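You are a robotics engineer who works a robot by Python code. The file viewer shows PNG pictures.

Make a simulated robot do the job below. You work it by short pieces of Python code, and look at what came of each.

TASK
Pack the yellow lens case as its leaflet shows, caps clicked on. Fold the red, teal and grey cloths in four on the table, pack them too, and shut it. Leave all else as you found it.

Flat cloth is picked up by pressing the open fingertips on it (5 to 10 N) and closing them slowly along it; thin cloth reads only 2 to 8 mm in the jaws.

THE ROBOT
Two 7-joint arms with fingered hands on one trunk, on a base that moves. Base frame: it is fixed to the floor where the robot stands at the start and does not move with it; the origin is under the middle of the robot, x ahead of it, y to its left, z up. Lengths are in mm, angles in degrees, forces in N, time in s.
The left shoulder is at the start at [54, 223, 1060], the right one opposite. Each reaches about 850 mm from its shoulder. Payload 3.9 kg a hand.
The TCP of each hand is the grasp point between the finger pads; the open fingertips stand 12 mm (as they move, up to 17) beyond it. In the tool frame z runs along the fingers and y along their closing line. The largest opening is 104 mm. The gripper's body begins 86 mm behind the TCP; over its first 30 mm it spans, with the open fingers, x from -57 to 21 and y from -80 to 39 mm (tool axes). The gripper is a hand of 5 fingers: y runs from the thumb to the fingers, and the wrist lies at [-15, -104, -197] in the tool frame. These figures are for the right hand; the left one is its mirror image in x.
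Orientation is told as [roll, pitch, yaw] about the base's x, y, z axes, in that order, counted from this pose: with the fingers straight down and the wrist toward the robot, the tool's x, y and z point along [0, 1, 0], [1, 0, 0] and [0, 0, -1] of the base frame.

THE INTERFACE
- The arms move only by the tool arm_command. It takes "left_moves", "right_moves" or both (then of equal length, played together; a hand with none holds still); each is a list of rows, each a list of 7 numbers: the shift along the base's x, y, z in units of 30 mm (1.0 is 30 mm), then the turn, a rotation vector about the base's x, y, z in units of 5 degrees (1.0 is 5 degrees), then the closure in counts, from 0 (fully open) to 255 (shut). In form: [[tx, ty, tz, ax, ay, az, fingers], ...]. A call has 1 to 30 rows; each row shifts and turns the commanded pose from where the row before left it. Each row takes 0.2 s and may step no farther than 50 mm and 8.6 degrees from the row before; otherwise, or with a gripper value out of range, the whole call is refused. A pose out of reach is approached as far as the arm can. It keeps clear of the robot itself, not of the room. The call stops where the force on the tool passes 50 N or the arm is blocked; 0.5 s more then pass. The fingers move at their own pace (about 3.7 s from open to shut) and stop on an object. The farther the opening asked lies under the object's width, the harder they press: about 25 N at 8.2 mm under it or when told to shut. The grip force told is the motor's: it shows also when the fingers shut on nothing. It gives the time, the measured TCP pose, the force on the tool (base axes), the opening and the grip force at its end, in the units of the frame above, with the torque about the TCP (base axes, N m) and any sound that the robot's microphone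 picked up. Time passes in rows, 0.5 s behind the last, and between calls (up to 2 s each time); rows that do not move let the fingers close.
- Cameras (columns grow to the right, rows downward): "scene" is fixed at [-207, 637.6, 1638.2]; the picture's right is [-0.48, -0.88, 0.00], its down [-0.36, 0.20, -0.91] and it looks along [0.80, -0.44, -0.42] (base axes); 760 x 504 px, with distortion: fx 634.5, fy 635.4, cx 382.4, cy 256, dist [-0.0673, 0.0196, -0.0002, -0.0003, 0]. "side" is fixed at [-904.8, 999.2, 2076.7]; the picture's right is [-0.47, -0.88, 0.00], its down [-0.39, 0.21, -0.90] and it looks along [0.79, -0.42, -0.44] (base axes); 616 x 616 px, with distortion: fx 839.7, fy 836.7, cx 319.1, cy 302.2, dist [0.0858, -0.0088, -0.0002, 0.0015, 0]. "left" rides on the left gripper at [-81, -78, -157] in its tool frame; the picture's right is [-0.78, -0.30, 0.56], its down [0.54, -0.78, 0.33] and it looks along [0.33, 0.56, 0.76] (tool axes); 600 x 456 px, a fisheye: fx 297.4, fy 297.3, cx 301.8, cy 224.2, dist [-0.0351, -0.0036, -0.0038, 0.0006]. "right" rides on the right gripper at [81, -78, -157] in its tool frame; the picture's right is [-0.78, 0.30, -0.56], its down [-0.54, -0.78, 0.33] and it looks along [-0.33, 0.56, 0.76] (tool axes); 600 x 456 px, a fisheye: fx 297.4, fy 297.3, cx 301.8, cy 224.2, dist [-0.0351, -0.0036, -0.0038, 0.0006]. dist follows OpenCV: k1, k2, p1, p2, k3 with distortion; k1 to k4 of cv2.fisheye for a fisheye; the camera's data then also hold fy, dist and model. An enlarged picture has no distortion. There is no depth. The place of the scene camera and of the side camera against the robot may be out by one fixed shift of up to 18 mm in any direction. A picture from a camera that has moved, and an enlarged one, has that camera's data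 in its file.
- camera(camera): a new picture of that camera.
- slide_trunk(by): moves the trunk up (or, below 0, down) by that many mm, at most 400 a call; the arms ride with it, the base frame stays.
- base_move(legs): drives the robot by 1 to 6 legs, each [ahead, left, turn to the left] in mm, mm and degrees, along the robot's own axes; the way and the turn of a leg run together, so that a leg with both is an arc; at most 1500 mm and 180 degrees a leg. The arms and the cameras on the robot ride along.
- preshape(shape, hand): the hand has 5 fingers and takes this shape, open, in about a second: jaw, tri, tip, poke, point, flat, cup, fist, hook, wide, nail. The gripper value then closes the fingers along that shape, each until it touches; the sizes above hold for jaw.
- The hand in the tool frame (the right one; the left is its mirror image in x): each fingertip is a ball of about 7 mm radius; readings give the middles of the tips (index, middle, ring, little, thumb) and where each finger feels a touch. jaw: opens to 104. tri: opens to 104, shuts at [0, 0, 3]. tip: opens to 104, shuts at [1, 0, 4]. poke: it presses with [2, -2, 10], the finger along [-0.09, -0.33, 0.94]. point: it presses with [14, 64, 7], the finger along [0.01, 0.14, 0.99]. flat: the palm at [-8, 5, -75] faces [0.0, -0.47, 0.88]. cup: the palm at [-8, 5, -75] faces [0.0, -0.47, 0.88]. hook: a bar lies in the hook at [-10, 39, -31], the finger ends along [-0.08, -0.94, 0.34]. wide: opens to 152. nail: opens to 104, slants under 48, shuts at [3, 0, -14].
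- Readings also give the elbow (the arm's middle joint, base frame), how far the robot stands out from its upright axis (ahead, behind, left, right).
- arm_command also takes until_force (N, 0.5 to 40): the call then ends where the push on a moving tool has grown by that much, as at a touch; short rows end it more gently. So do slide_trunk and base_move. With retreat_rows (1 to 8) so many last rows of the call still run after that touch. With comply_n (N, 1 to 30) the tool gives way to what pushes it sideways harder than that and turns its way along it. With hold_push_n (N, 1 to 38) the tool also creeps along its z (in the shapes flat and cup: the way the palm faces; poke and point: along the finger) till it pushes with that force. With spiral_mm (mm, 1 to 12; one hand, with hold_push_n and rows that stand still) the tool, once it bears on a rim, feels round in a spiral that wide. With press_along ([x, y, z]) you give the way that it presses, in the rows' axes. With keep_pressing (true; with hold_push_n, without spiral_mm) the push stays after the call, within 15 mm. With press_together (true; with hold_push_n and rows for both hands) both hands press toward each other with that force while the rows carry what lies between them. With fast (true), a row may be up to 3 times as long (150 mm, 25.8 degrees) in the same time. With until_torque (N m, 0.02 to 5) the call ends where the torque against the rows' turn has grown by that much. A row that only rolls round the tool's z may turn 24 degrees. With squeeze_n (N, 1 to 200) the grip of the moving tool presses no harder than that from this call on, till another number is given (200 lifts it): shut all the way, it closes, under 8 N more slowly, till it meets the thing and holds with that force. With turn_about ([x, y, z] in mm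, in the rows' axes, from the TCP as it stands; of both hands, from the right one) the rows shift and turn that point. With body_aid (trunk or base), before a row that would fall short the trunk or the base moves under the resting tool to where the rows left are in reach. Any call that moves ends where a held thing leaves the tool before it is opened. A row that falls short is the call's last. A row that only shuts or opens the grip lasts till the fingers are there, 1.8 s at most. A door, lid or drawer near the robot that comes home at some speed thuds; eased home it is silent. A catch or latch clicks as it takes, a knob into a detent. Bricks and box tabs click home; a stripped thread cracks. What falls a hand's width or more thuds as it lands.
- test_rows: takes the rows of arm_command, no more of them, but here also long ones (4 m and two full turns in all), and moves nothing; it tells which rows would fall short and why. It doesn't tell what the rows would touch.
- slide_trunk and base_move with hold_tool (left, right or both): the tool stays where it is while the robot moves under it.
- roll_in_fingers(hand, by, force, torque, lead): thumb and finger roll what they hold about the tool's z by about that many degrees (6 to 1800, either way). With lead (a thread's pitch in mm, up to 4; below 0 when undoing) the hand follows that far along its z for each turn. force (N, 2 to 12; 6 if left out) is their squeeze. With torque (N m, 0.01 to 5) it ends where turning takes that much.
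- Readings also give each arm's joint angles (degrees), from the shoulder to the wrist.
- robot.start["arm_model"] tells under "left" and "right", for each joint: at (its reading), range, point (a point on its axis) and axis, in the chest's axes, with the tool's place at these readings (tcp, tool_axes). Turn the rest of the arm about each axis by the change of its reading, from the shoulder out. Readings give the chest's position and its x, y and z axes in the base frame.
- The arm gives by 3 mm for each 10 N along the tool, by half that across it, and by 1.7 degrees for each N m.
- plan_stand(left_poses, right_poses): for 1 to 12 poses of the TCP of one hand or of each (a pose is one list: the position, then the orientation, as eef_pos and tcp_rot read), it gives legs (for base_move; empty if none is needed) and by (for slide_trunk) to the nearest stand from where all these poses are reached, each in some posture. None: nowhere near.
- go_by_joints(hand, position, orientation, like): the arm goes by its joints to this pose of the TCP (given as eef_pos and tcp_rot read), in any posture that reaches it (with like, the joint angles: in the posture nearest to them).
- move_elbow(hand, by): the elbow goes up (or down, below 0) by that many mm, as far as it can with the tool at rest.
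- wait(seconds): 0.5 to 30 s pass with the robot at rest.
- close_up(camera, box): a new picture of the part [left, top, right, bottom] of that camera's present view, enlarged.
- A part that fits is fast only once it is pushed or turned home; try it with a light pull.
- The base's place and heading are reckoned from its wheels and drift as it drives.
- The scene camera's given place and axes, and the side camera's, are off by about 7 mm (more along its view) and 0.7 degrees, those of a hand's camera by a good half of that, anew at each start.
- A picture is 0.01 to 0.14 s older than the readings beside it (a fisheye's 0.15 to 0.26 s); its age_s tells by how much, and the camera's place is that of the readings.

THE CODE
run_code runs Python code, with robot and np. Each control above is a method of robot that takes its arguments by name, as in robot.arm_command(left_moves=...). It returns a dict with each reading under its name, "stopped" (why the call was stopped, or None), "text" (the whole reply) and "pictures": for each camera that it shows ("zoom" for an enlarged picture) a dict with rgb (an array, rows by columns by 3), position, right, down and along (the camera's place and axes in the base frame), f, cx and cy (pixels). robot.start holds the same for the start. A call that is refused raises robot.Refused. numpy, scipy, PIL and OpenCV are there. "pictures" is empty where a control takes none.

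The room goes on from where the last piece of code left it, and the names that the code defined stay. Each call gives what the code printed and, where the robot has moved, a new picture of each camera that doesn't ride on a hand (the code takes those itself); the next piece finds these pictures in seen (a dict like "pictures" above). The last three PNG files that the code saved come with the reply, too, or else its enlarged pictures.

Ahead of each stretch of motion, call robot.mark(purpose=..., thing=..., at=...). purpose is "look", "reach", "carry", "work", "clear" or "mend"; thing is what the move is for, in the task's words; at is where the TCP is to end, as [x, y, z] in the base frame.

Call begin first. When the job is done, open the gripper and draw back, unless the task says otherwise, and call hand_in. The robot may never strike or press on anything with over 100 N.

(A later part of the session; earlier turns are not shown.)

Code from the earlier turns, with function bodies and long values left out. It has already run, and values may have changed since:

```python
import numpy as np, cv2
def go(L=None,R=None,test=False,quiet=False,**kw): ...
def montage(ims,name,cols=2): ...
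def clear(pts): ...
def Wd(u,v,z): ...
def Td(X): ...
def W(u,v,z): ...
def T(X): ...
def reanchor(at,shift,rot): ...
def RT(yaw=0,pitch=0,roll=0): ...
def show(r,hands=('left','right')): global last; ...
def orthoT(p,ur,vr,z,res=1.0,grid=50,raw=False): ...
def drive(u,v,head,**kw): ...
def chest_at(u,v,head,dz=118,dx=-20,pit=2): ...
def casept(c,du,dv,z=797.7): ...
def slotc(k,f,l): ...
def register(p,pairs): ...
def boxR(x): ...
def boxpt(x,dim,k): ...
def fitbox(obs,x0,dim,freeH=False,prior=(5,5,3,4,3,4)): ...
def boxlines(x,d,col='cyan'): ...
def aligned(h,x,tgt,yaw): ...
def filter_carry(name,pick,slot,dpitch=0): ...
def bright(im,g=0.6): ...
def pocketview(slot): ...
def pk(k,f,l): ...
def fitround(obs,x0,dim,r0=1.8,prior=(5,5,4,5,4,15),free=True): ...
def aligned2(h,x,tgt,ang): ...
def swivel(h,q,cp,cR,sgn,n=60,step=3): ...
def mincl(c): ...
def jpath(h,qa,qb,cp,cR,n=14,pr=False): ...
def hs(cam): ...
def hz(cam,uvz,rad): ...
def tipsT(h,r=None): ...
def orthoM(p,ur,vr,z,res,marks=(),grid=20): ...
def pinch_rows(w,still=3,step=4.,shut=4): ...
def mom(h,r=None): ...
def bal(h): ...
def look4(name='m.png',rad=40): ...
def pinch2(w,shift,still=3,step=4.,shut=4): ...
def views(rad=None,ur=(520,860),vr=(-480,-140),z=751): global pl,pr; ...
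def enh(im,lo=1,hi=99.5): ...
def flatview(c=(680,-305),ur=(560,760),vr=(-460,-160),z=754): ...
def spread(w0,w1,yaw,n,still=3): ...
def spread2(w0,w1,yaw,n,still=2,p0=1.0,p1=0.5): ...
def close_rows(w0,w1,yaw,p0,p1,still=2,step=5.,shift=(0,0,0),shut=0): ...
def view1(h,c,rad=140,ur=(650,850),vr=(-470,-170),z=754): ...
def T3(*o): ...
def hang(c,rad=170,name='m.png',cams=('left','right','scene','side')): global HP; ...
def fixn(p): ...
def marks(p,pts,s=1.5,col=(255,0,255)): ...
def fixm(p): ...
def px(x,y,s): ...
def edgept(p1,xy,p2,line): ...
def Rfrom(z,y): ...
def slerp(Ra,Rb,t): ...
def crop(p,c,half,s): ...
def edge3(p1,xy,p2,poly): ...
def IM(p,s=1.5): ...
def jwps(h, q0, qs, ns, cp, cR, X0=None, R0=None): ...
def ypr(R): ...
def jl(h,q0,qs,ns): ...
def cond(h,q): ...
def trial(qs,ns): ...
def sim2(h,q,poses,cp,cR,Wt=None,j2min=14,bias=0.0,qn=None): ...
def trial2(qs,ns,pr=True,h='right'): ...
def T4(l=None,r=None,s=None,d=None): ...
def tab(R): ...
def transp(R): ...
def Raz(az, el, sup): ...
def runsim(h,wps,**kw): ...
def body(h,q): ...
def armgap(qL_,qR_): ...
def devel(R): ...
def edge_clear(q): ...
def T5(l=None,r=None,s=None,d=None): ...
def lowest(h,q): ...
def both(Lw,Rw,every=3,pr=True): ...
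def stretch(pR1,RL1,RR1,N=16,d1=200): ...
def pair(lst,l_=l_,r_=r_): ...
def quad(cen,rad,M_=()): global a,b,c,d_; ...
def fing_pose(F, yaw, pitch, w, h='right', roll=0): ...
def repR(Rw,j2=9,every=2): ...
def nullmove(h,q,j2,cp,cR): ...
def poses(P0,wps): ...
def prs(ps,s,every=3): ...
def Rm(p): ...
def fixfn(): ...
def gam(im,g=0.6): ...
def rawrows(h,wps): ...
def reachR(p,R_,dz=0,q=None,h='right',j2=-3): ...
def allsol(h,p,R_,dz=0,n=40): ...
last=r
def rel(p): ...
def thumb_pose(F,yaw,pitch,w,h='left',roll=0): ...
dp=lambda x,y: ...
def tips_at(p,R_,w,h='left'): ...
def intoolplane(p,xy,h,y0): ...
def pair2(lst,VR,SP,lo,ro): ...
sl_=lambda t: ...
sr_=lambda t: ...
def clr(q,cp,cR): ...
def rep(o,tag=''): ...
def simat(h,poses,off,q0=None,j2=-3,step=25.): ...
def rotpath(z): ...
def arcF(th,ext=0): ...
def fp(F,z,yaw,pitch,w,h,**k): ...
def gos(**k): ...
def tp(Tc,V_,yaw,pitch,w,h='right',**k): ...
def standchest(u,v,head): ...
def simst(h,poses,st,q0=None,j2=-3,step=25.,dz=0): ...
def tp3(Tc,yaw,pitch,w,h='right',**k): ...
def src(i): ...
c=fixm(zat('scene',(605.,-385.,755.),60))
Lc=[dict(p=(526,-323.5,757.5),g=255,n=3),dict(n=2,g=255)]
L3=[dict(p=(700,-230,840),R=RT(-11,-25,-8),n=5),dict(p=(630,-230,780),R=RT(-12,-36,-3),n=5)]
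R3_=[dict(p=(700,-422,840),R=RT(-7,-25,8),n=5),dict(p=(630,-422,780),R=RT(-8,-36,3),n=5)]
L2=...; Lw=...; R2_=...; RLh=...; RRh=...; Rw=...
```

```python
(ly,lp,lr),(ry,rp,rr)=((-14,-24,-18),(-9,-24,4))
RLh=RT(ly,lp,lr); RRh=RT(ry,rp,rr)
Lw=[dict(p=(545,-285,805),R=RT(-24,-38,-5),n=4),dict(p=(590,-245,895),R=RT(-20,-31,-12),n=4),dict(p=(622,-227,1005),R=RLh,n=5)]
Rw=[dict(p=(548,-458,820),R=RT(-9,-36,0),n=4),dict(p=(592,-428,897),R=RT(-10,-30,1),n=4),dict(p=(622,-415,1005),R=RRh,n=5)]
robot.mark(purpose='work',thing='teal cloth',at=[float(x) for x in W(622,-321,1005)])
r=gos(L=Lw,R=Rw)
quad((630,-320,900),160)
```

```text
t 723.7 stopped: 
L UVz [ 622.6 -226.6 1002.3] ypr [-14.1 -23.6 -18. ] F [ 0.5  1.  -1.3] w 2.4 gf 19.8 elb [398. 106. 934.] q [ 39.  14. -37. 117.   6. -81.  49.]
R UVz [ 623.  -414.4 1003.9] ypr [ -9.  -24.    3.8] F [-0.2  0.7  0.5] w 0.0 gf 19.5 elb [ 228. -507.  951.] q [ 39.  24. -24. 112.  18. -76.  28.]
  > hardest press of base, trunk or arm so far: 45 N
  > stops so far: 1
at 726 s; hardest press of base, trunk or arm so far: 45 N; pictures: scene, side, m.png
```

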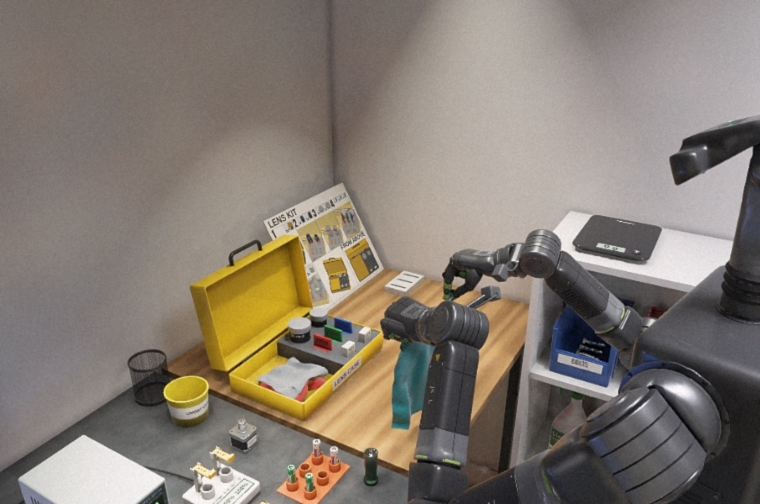

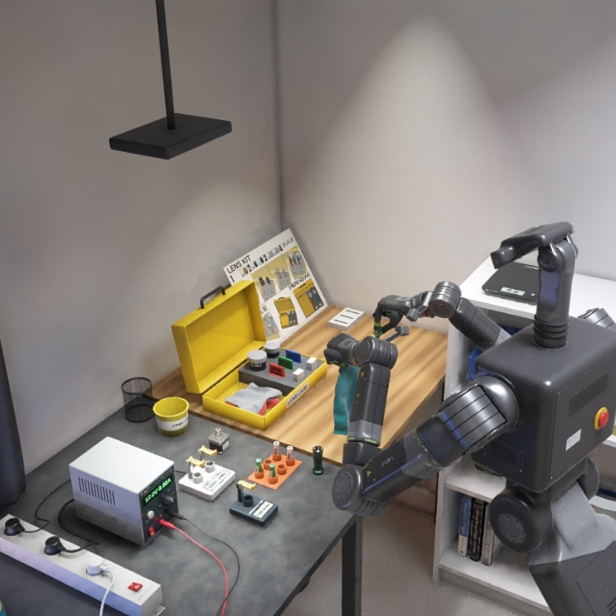

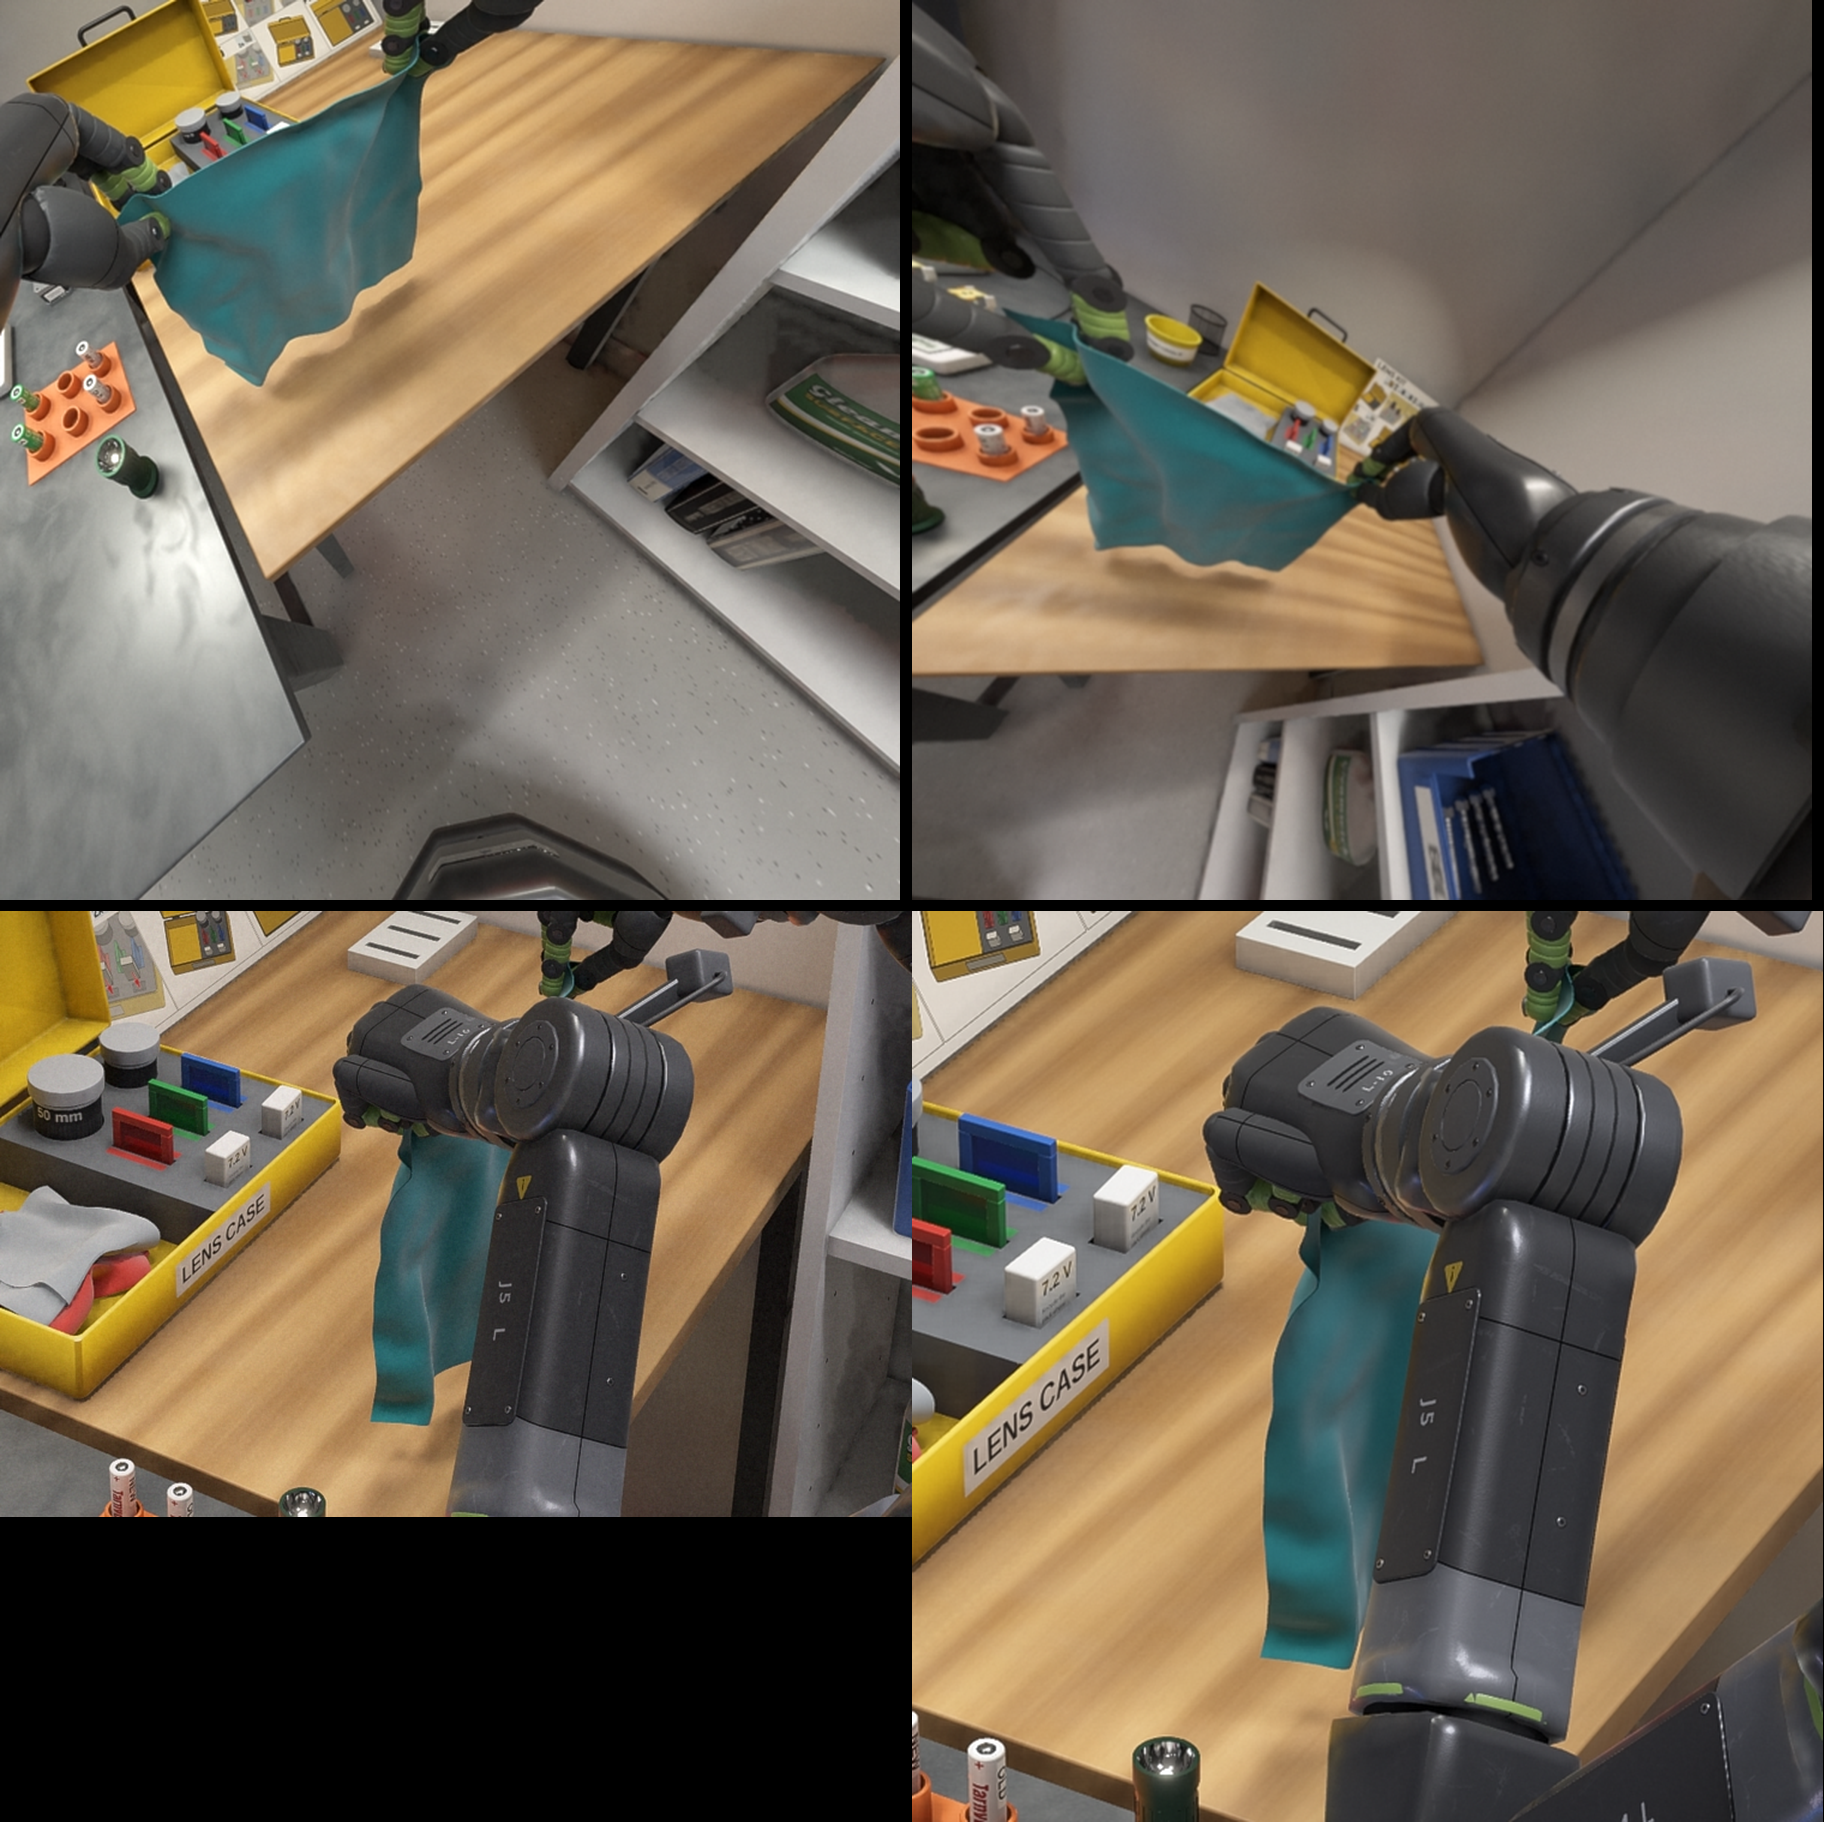

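```python
a=hz('left',(630.,-320.,785.),135); b=hz('right',(630.,-320.,785.),135)
montage([marks(a,()),marks(b,())],'m.png')
```

```text
at 726 s; hardest press of base, trunk or arm so far: 45 N; pictures: m.png
```

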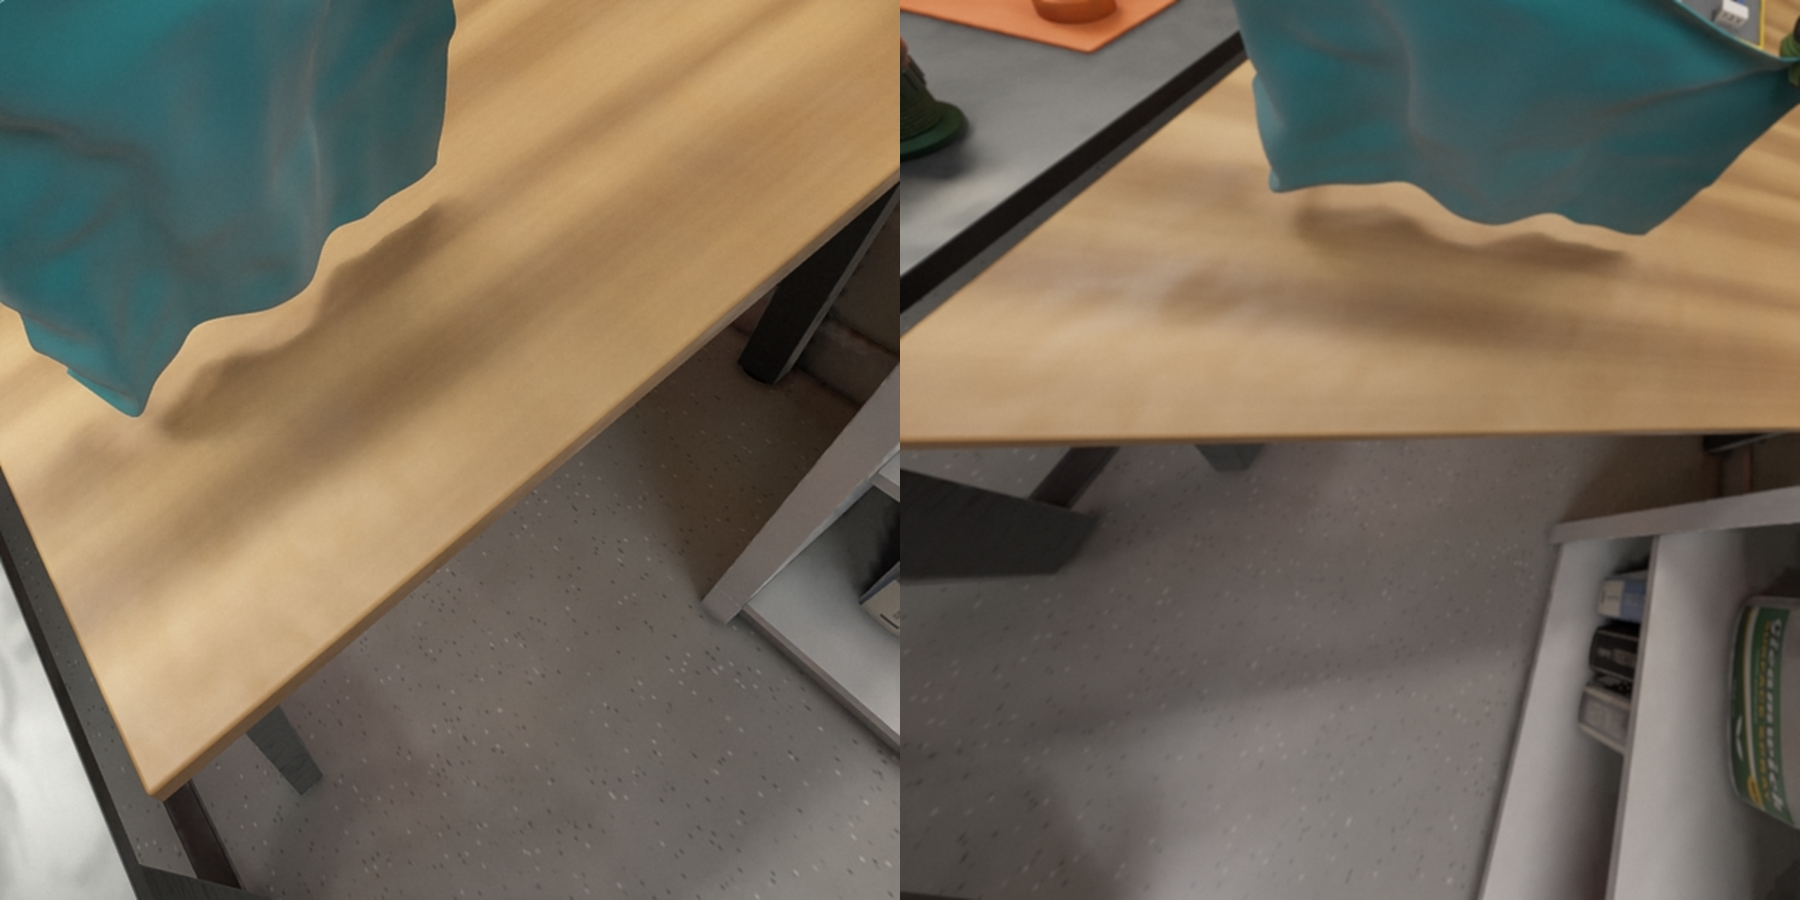

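```python
polyR=[px(x-900,y,1.5) for x,y in [(1275,191),(1330,184),(1400,182),(1440,203),(1490,225),(1550,213),(1600,227),(1645,235)]]
for p_ in [(137,416),(165,368),(197,324),(260,311),(310,285),(335,230),(390,197),(437,165)]:
    print(p_,edge3(a,px(*p_,1.5),b,polyR))
print('Dcorner scene/side',T3((c,*px(371,1422-912,1.2)),(a,*px(68,371,1.5))), T3((c,*px(371,1422-912,1.2)),(b,*px(1253-900,80,1.5))))
print('bend',T3((c,*px(430,1425-912,1.2)),(a,*px(137,416,1.5))))
```

```text
(137, 416) (array([ 874.6, -251.9,  154. ]), 0.0)
(165, 368) (array([ 617.9, -252.2,  808.1]), 0.0)
(197, 324) (array([ 621.7, -274.1,  814.1]), 0.0)
(260, 311) (array([ 638.9, -314.7,  748.7]), 0.0)
(310, 285) (array([ 982.1, -615.6, -101. ]), 0.1)
(335, 230) (array([ 585.1, -317.7,  891.9]), 0.0)
(390, 197) (array([ 644.5, -408.9,  752.4]), 0.0)
(437, 165) (array([ 635.4, -428.8,  773.3]), 0.9)
Dcorner scene/side (array([ 646.5, -216. ,  788. ]), [3.2, 3.2]) (array([ 646.4, -199.7,  808.2]), [13.1, 13.1])
bend (array([ 614.5, -232.1,  788. ]), [3.0, 3.0])
at 726 s; hardest press of base, trunk or arm so far: 45 N; pictures: none, as the robot has not moved
```

```python
L2,R2_=pair2([(616,986,-22,3),(634,968,-20,3),(684,926,-17,5),(728,888,-14,3),(765,860,-13,3)],-418,194,(-5,-18),(-7,6))
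_=both(L2,R2_,3)
robot.mark(purpose='work',thing='teal cloth',at=[float(x) for x in W(765,-321,860)])
r=gos(L=L2[:3],R=R2_[:3])
quad((650,-320,780),140)
```

```text
2 L [ 616 -224  986] [ 37  10 -40 117  -5 -86  56] R [ 616 -418  986] [ 37  25 -22 111  23 -74  26] elbR [ 214 -514  946] d 194 55 shelf 61 err 0.00 0.00
5 L [ 634 -224  968] [ 37  11 -38 112  -2 -83  55] R [ 634 -418  968] [ 39  24 -24 105  23 -72  25] elbR [ 224 -507  948] d 194 55 shelf 68 err 0.00 0.00
8 L [ 664 -224  943] [ 38  11 -37 105   0 -77  55] R [ 664 -418  943] [ 41  21 -26  96  22 -68  23] elbR [ 241 -496  952] d 194 55 shelf 79 err 0.00 0.00
11 L [ 699 -224  913] [ 39  11 -36  95   3 -70  53] R [ 699 -418  913] [ 45  17 -28  84  22 -63  20] elbR [ 263 -481  960] d 194 55 shelf 94 err 0.00 0.00
14 L [ 740 -224  879] [ 43  10 -35  82   6 -62  51] R [ 740 -418  879] [ 50  12 -29  66  23 -55  16] elbR [ 295 -459  978] d 194 55 shelf 116 err 0.00 0.00
16 L [ 765 -224  860] [ 45   9 -35  73   8 -56  49] R [ 765 -418  860] [ 54   9 -30  54  24 -49  13] elbR [ 315 -444  994] d 194 55 shelf 131 err 0.00 0.00
t 728.7 stopped: 
L UVz [ 684.7 -223.8  923.5] ypr [ -5.1 -16.6 -18. ] F [ 0.  -0.7 -0.5] w 2.4 gf 19.9 elb [401. 101. 936.] q [ 40.  13. -39.  99.   3. -73.  57.]
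R UVz [ 684.4 -416.6  925.2] ypr [ -7.  -17.1   6. ] F [0.1 2.2 1. ] w 0.0 gf 20.7 elb [ 253. -486.  955.] q [ 43.  19. -27.  90.  22. -65.  21.]
  > hardest press of base, trunk or arm so far: 45 N
  > stops so far: 1
at 729 s; hardest press of base, trunk or arm so far: 45 N; pictures: scene, side, m.png
```

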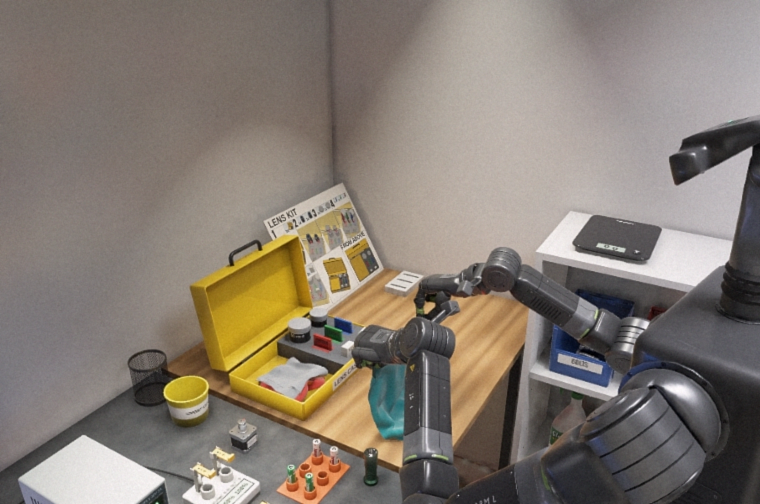

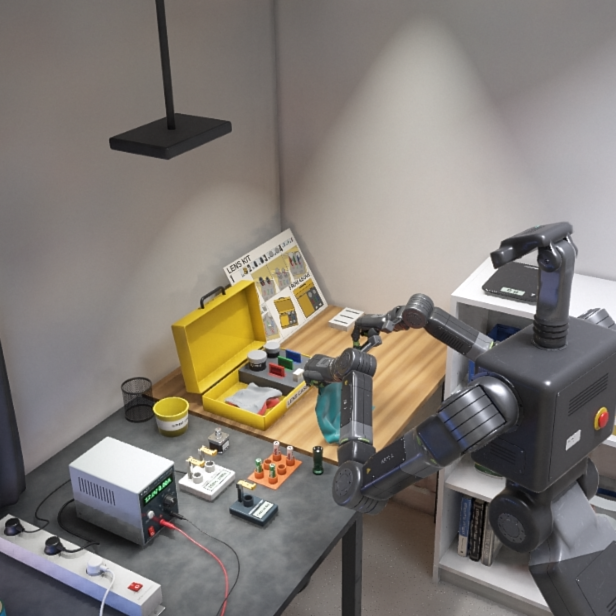

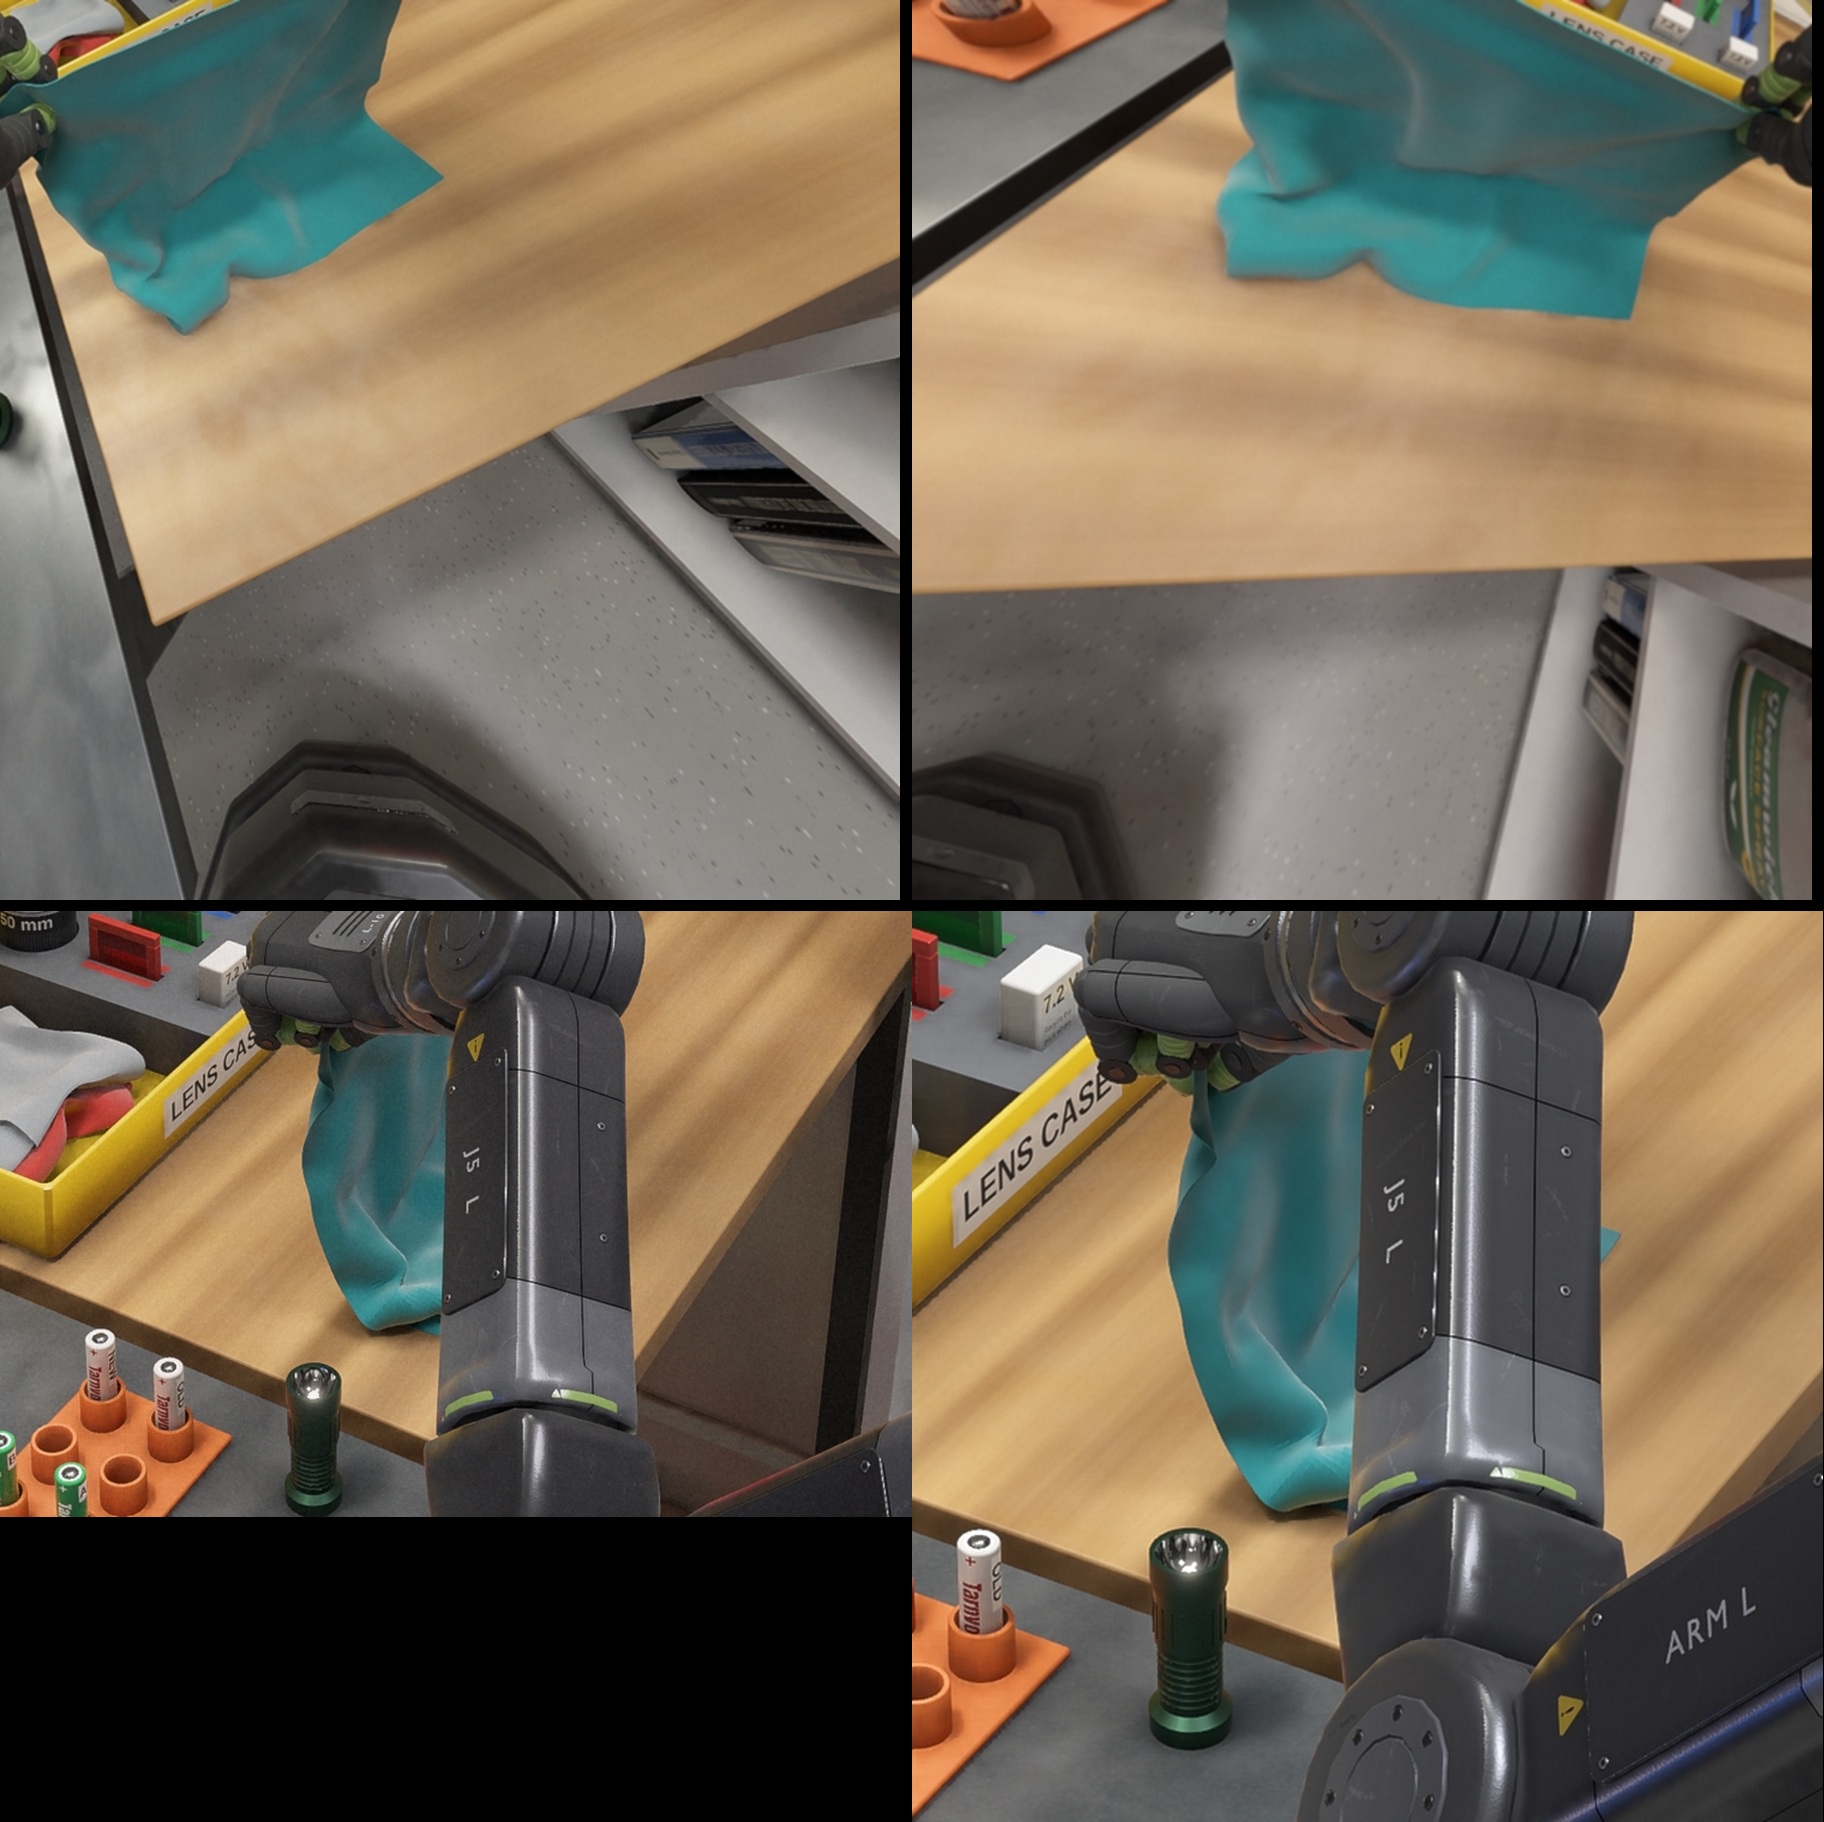

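```python
quad((645,-235,765),65)
```

```text
at 729 s; hardest press of base, trunk or arm so far: 45 N; pictures: m.png
```

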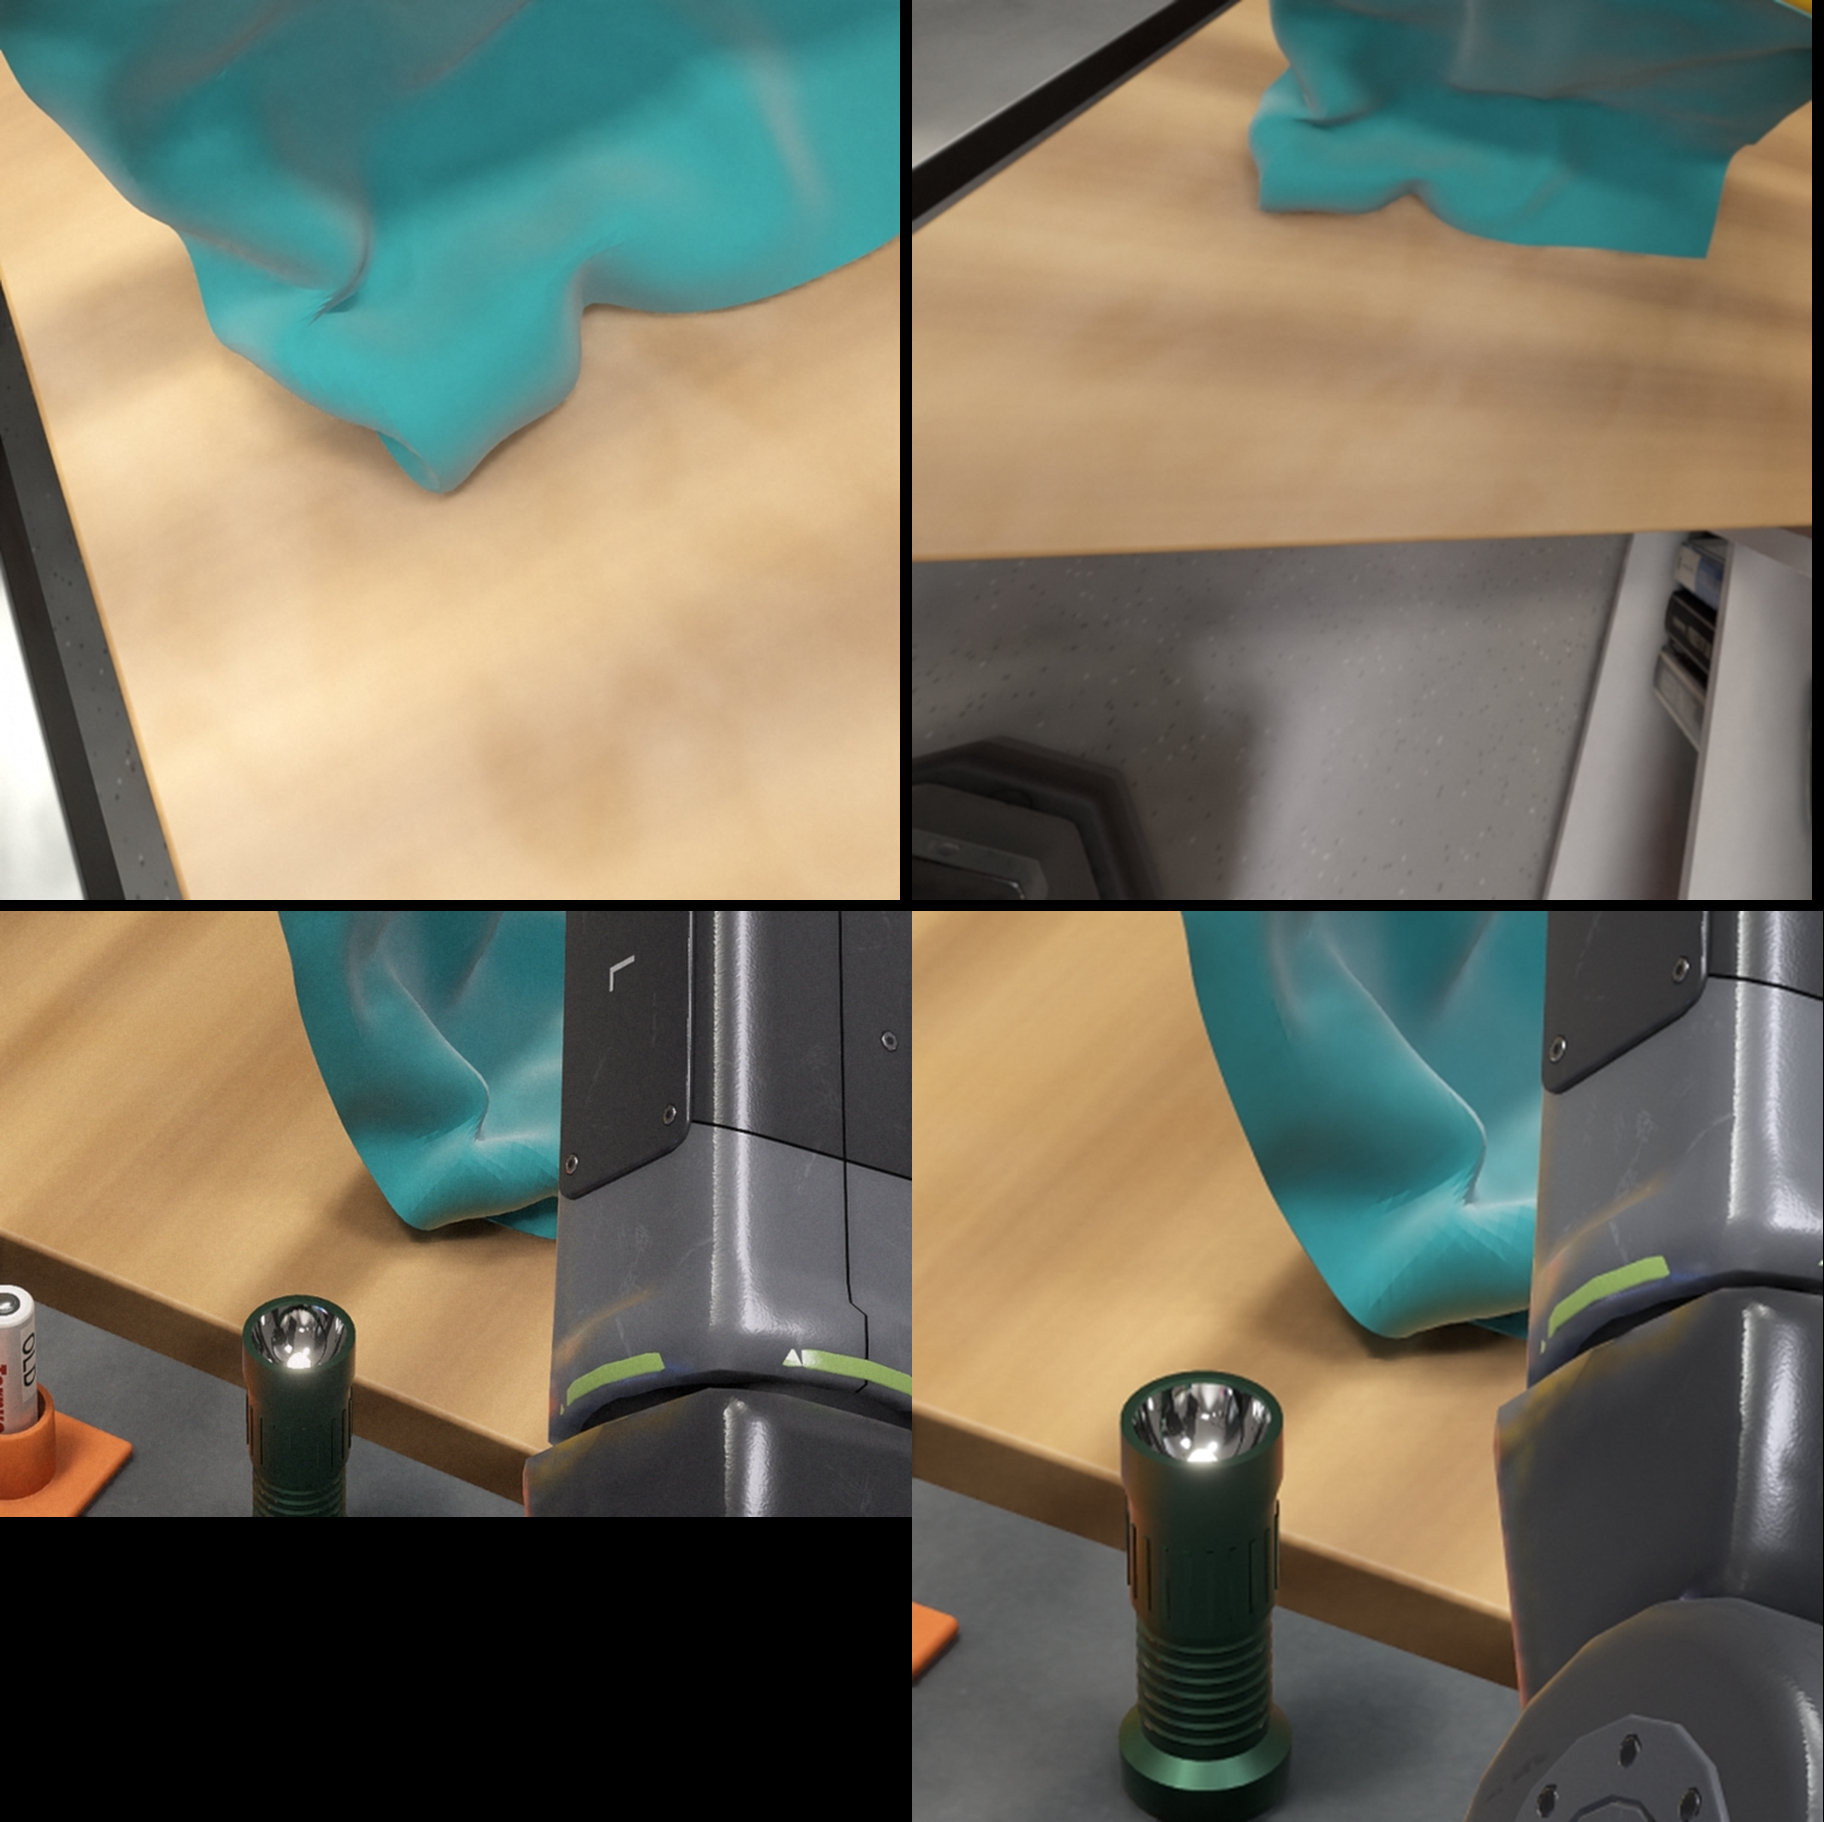

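```python
def pr3(lst,SP=193.,lo=(-5,-18),ro=(-7,6)):
    Lw=[];Rw=[]
    for U_,V_,z_,dzR,pt,n in lst:
        Lw.append(dict(p=(U_,V_,z_),R=RT(lo[0],pt,lo[1]),n=n)); Rw.append(dict(p=(U_,V_-np.sqrt(SP**2-dzR**2),z_+dzR),R=RT(ro[0],pt,ro[1]),n=n))
    return Lw,Rw
L2,R2_=pr3([(645,-214,962,4,-20,4),(622,-203,974,10,-22,3)])
_=both(L2,R2_,3)
robot.mark(purpose='mend',thing='teal cloth',at=[float(x) for x in W(622,-300,975)])
r=gos(L=L2,R=R2_)
quad((630,-260,780),110)
```

```text
2 L [ 655 -217  953] [ 39  14 -39 109   1 -79  57] R [ 655 -410  956] [ 40  21 -25 100  21 -70  24] elbR [ 239 -495  949] d 193 54 shelf 80 err 0.00 0.00
5 L [ 630 -207  970] [ 37  15 -40 116  -1 -83  58] R [ 630 -399  978] [ 38  22 -25 108  20 -74  27] elbR [ 228 -500  944] d 193 54 shelf 75 err 0.00 0.00
6 L [ 622 -203  974] [ 36  16 -40 118  -2 -84  58] R [ 622 -396  984] [ 38  23 -25 110  20 -75  27] elbR [ 224 -500  943] d 193 53 shelf 75 err 0.00 0.00
t 731.3 stopped: 
L UVz [ 622.  -202.7  972.2] ypr [ -5.  -21.7 -18.1] F [ 0.5 -0.2 -1.1] w 2.4 gf 19.6 elb [388. 121. 926.] q [ 36.  16. -40. 118.  -2. -84.  58.]
R UVz [ 623.  -395.1  983. ] ypr [ -7.2 -21.8   5.9] F [-0.2  1.6  0.4] w 0.0 gf 20.1 elb [ 225. -498.  943.] q [ 38.  22. -24. 110.  19. -75.  27.]
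  > hardest press of base, trunk or arm so far: 45 N
  > stops so far: 1
at 733 s; hardest press of base, trunk or arm so far: 45 N; pictures: scene, side, m.png
```

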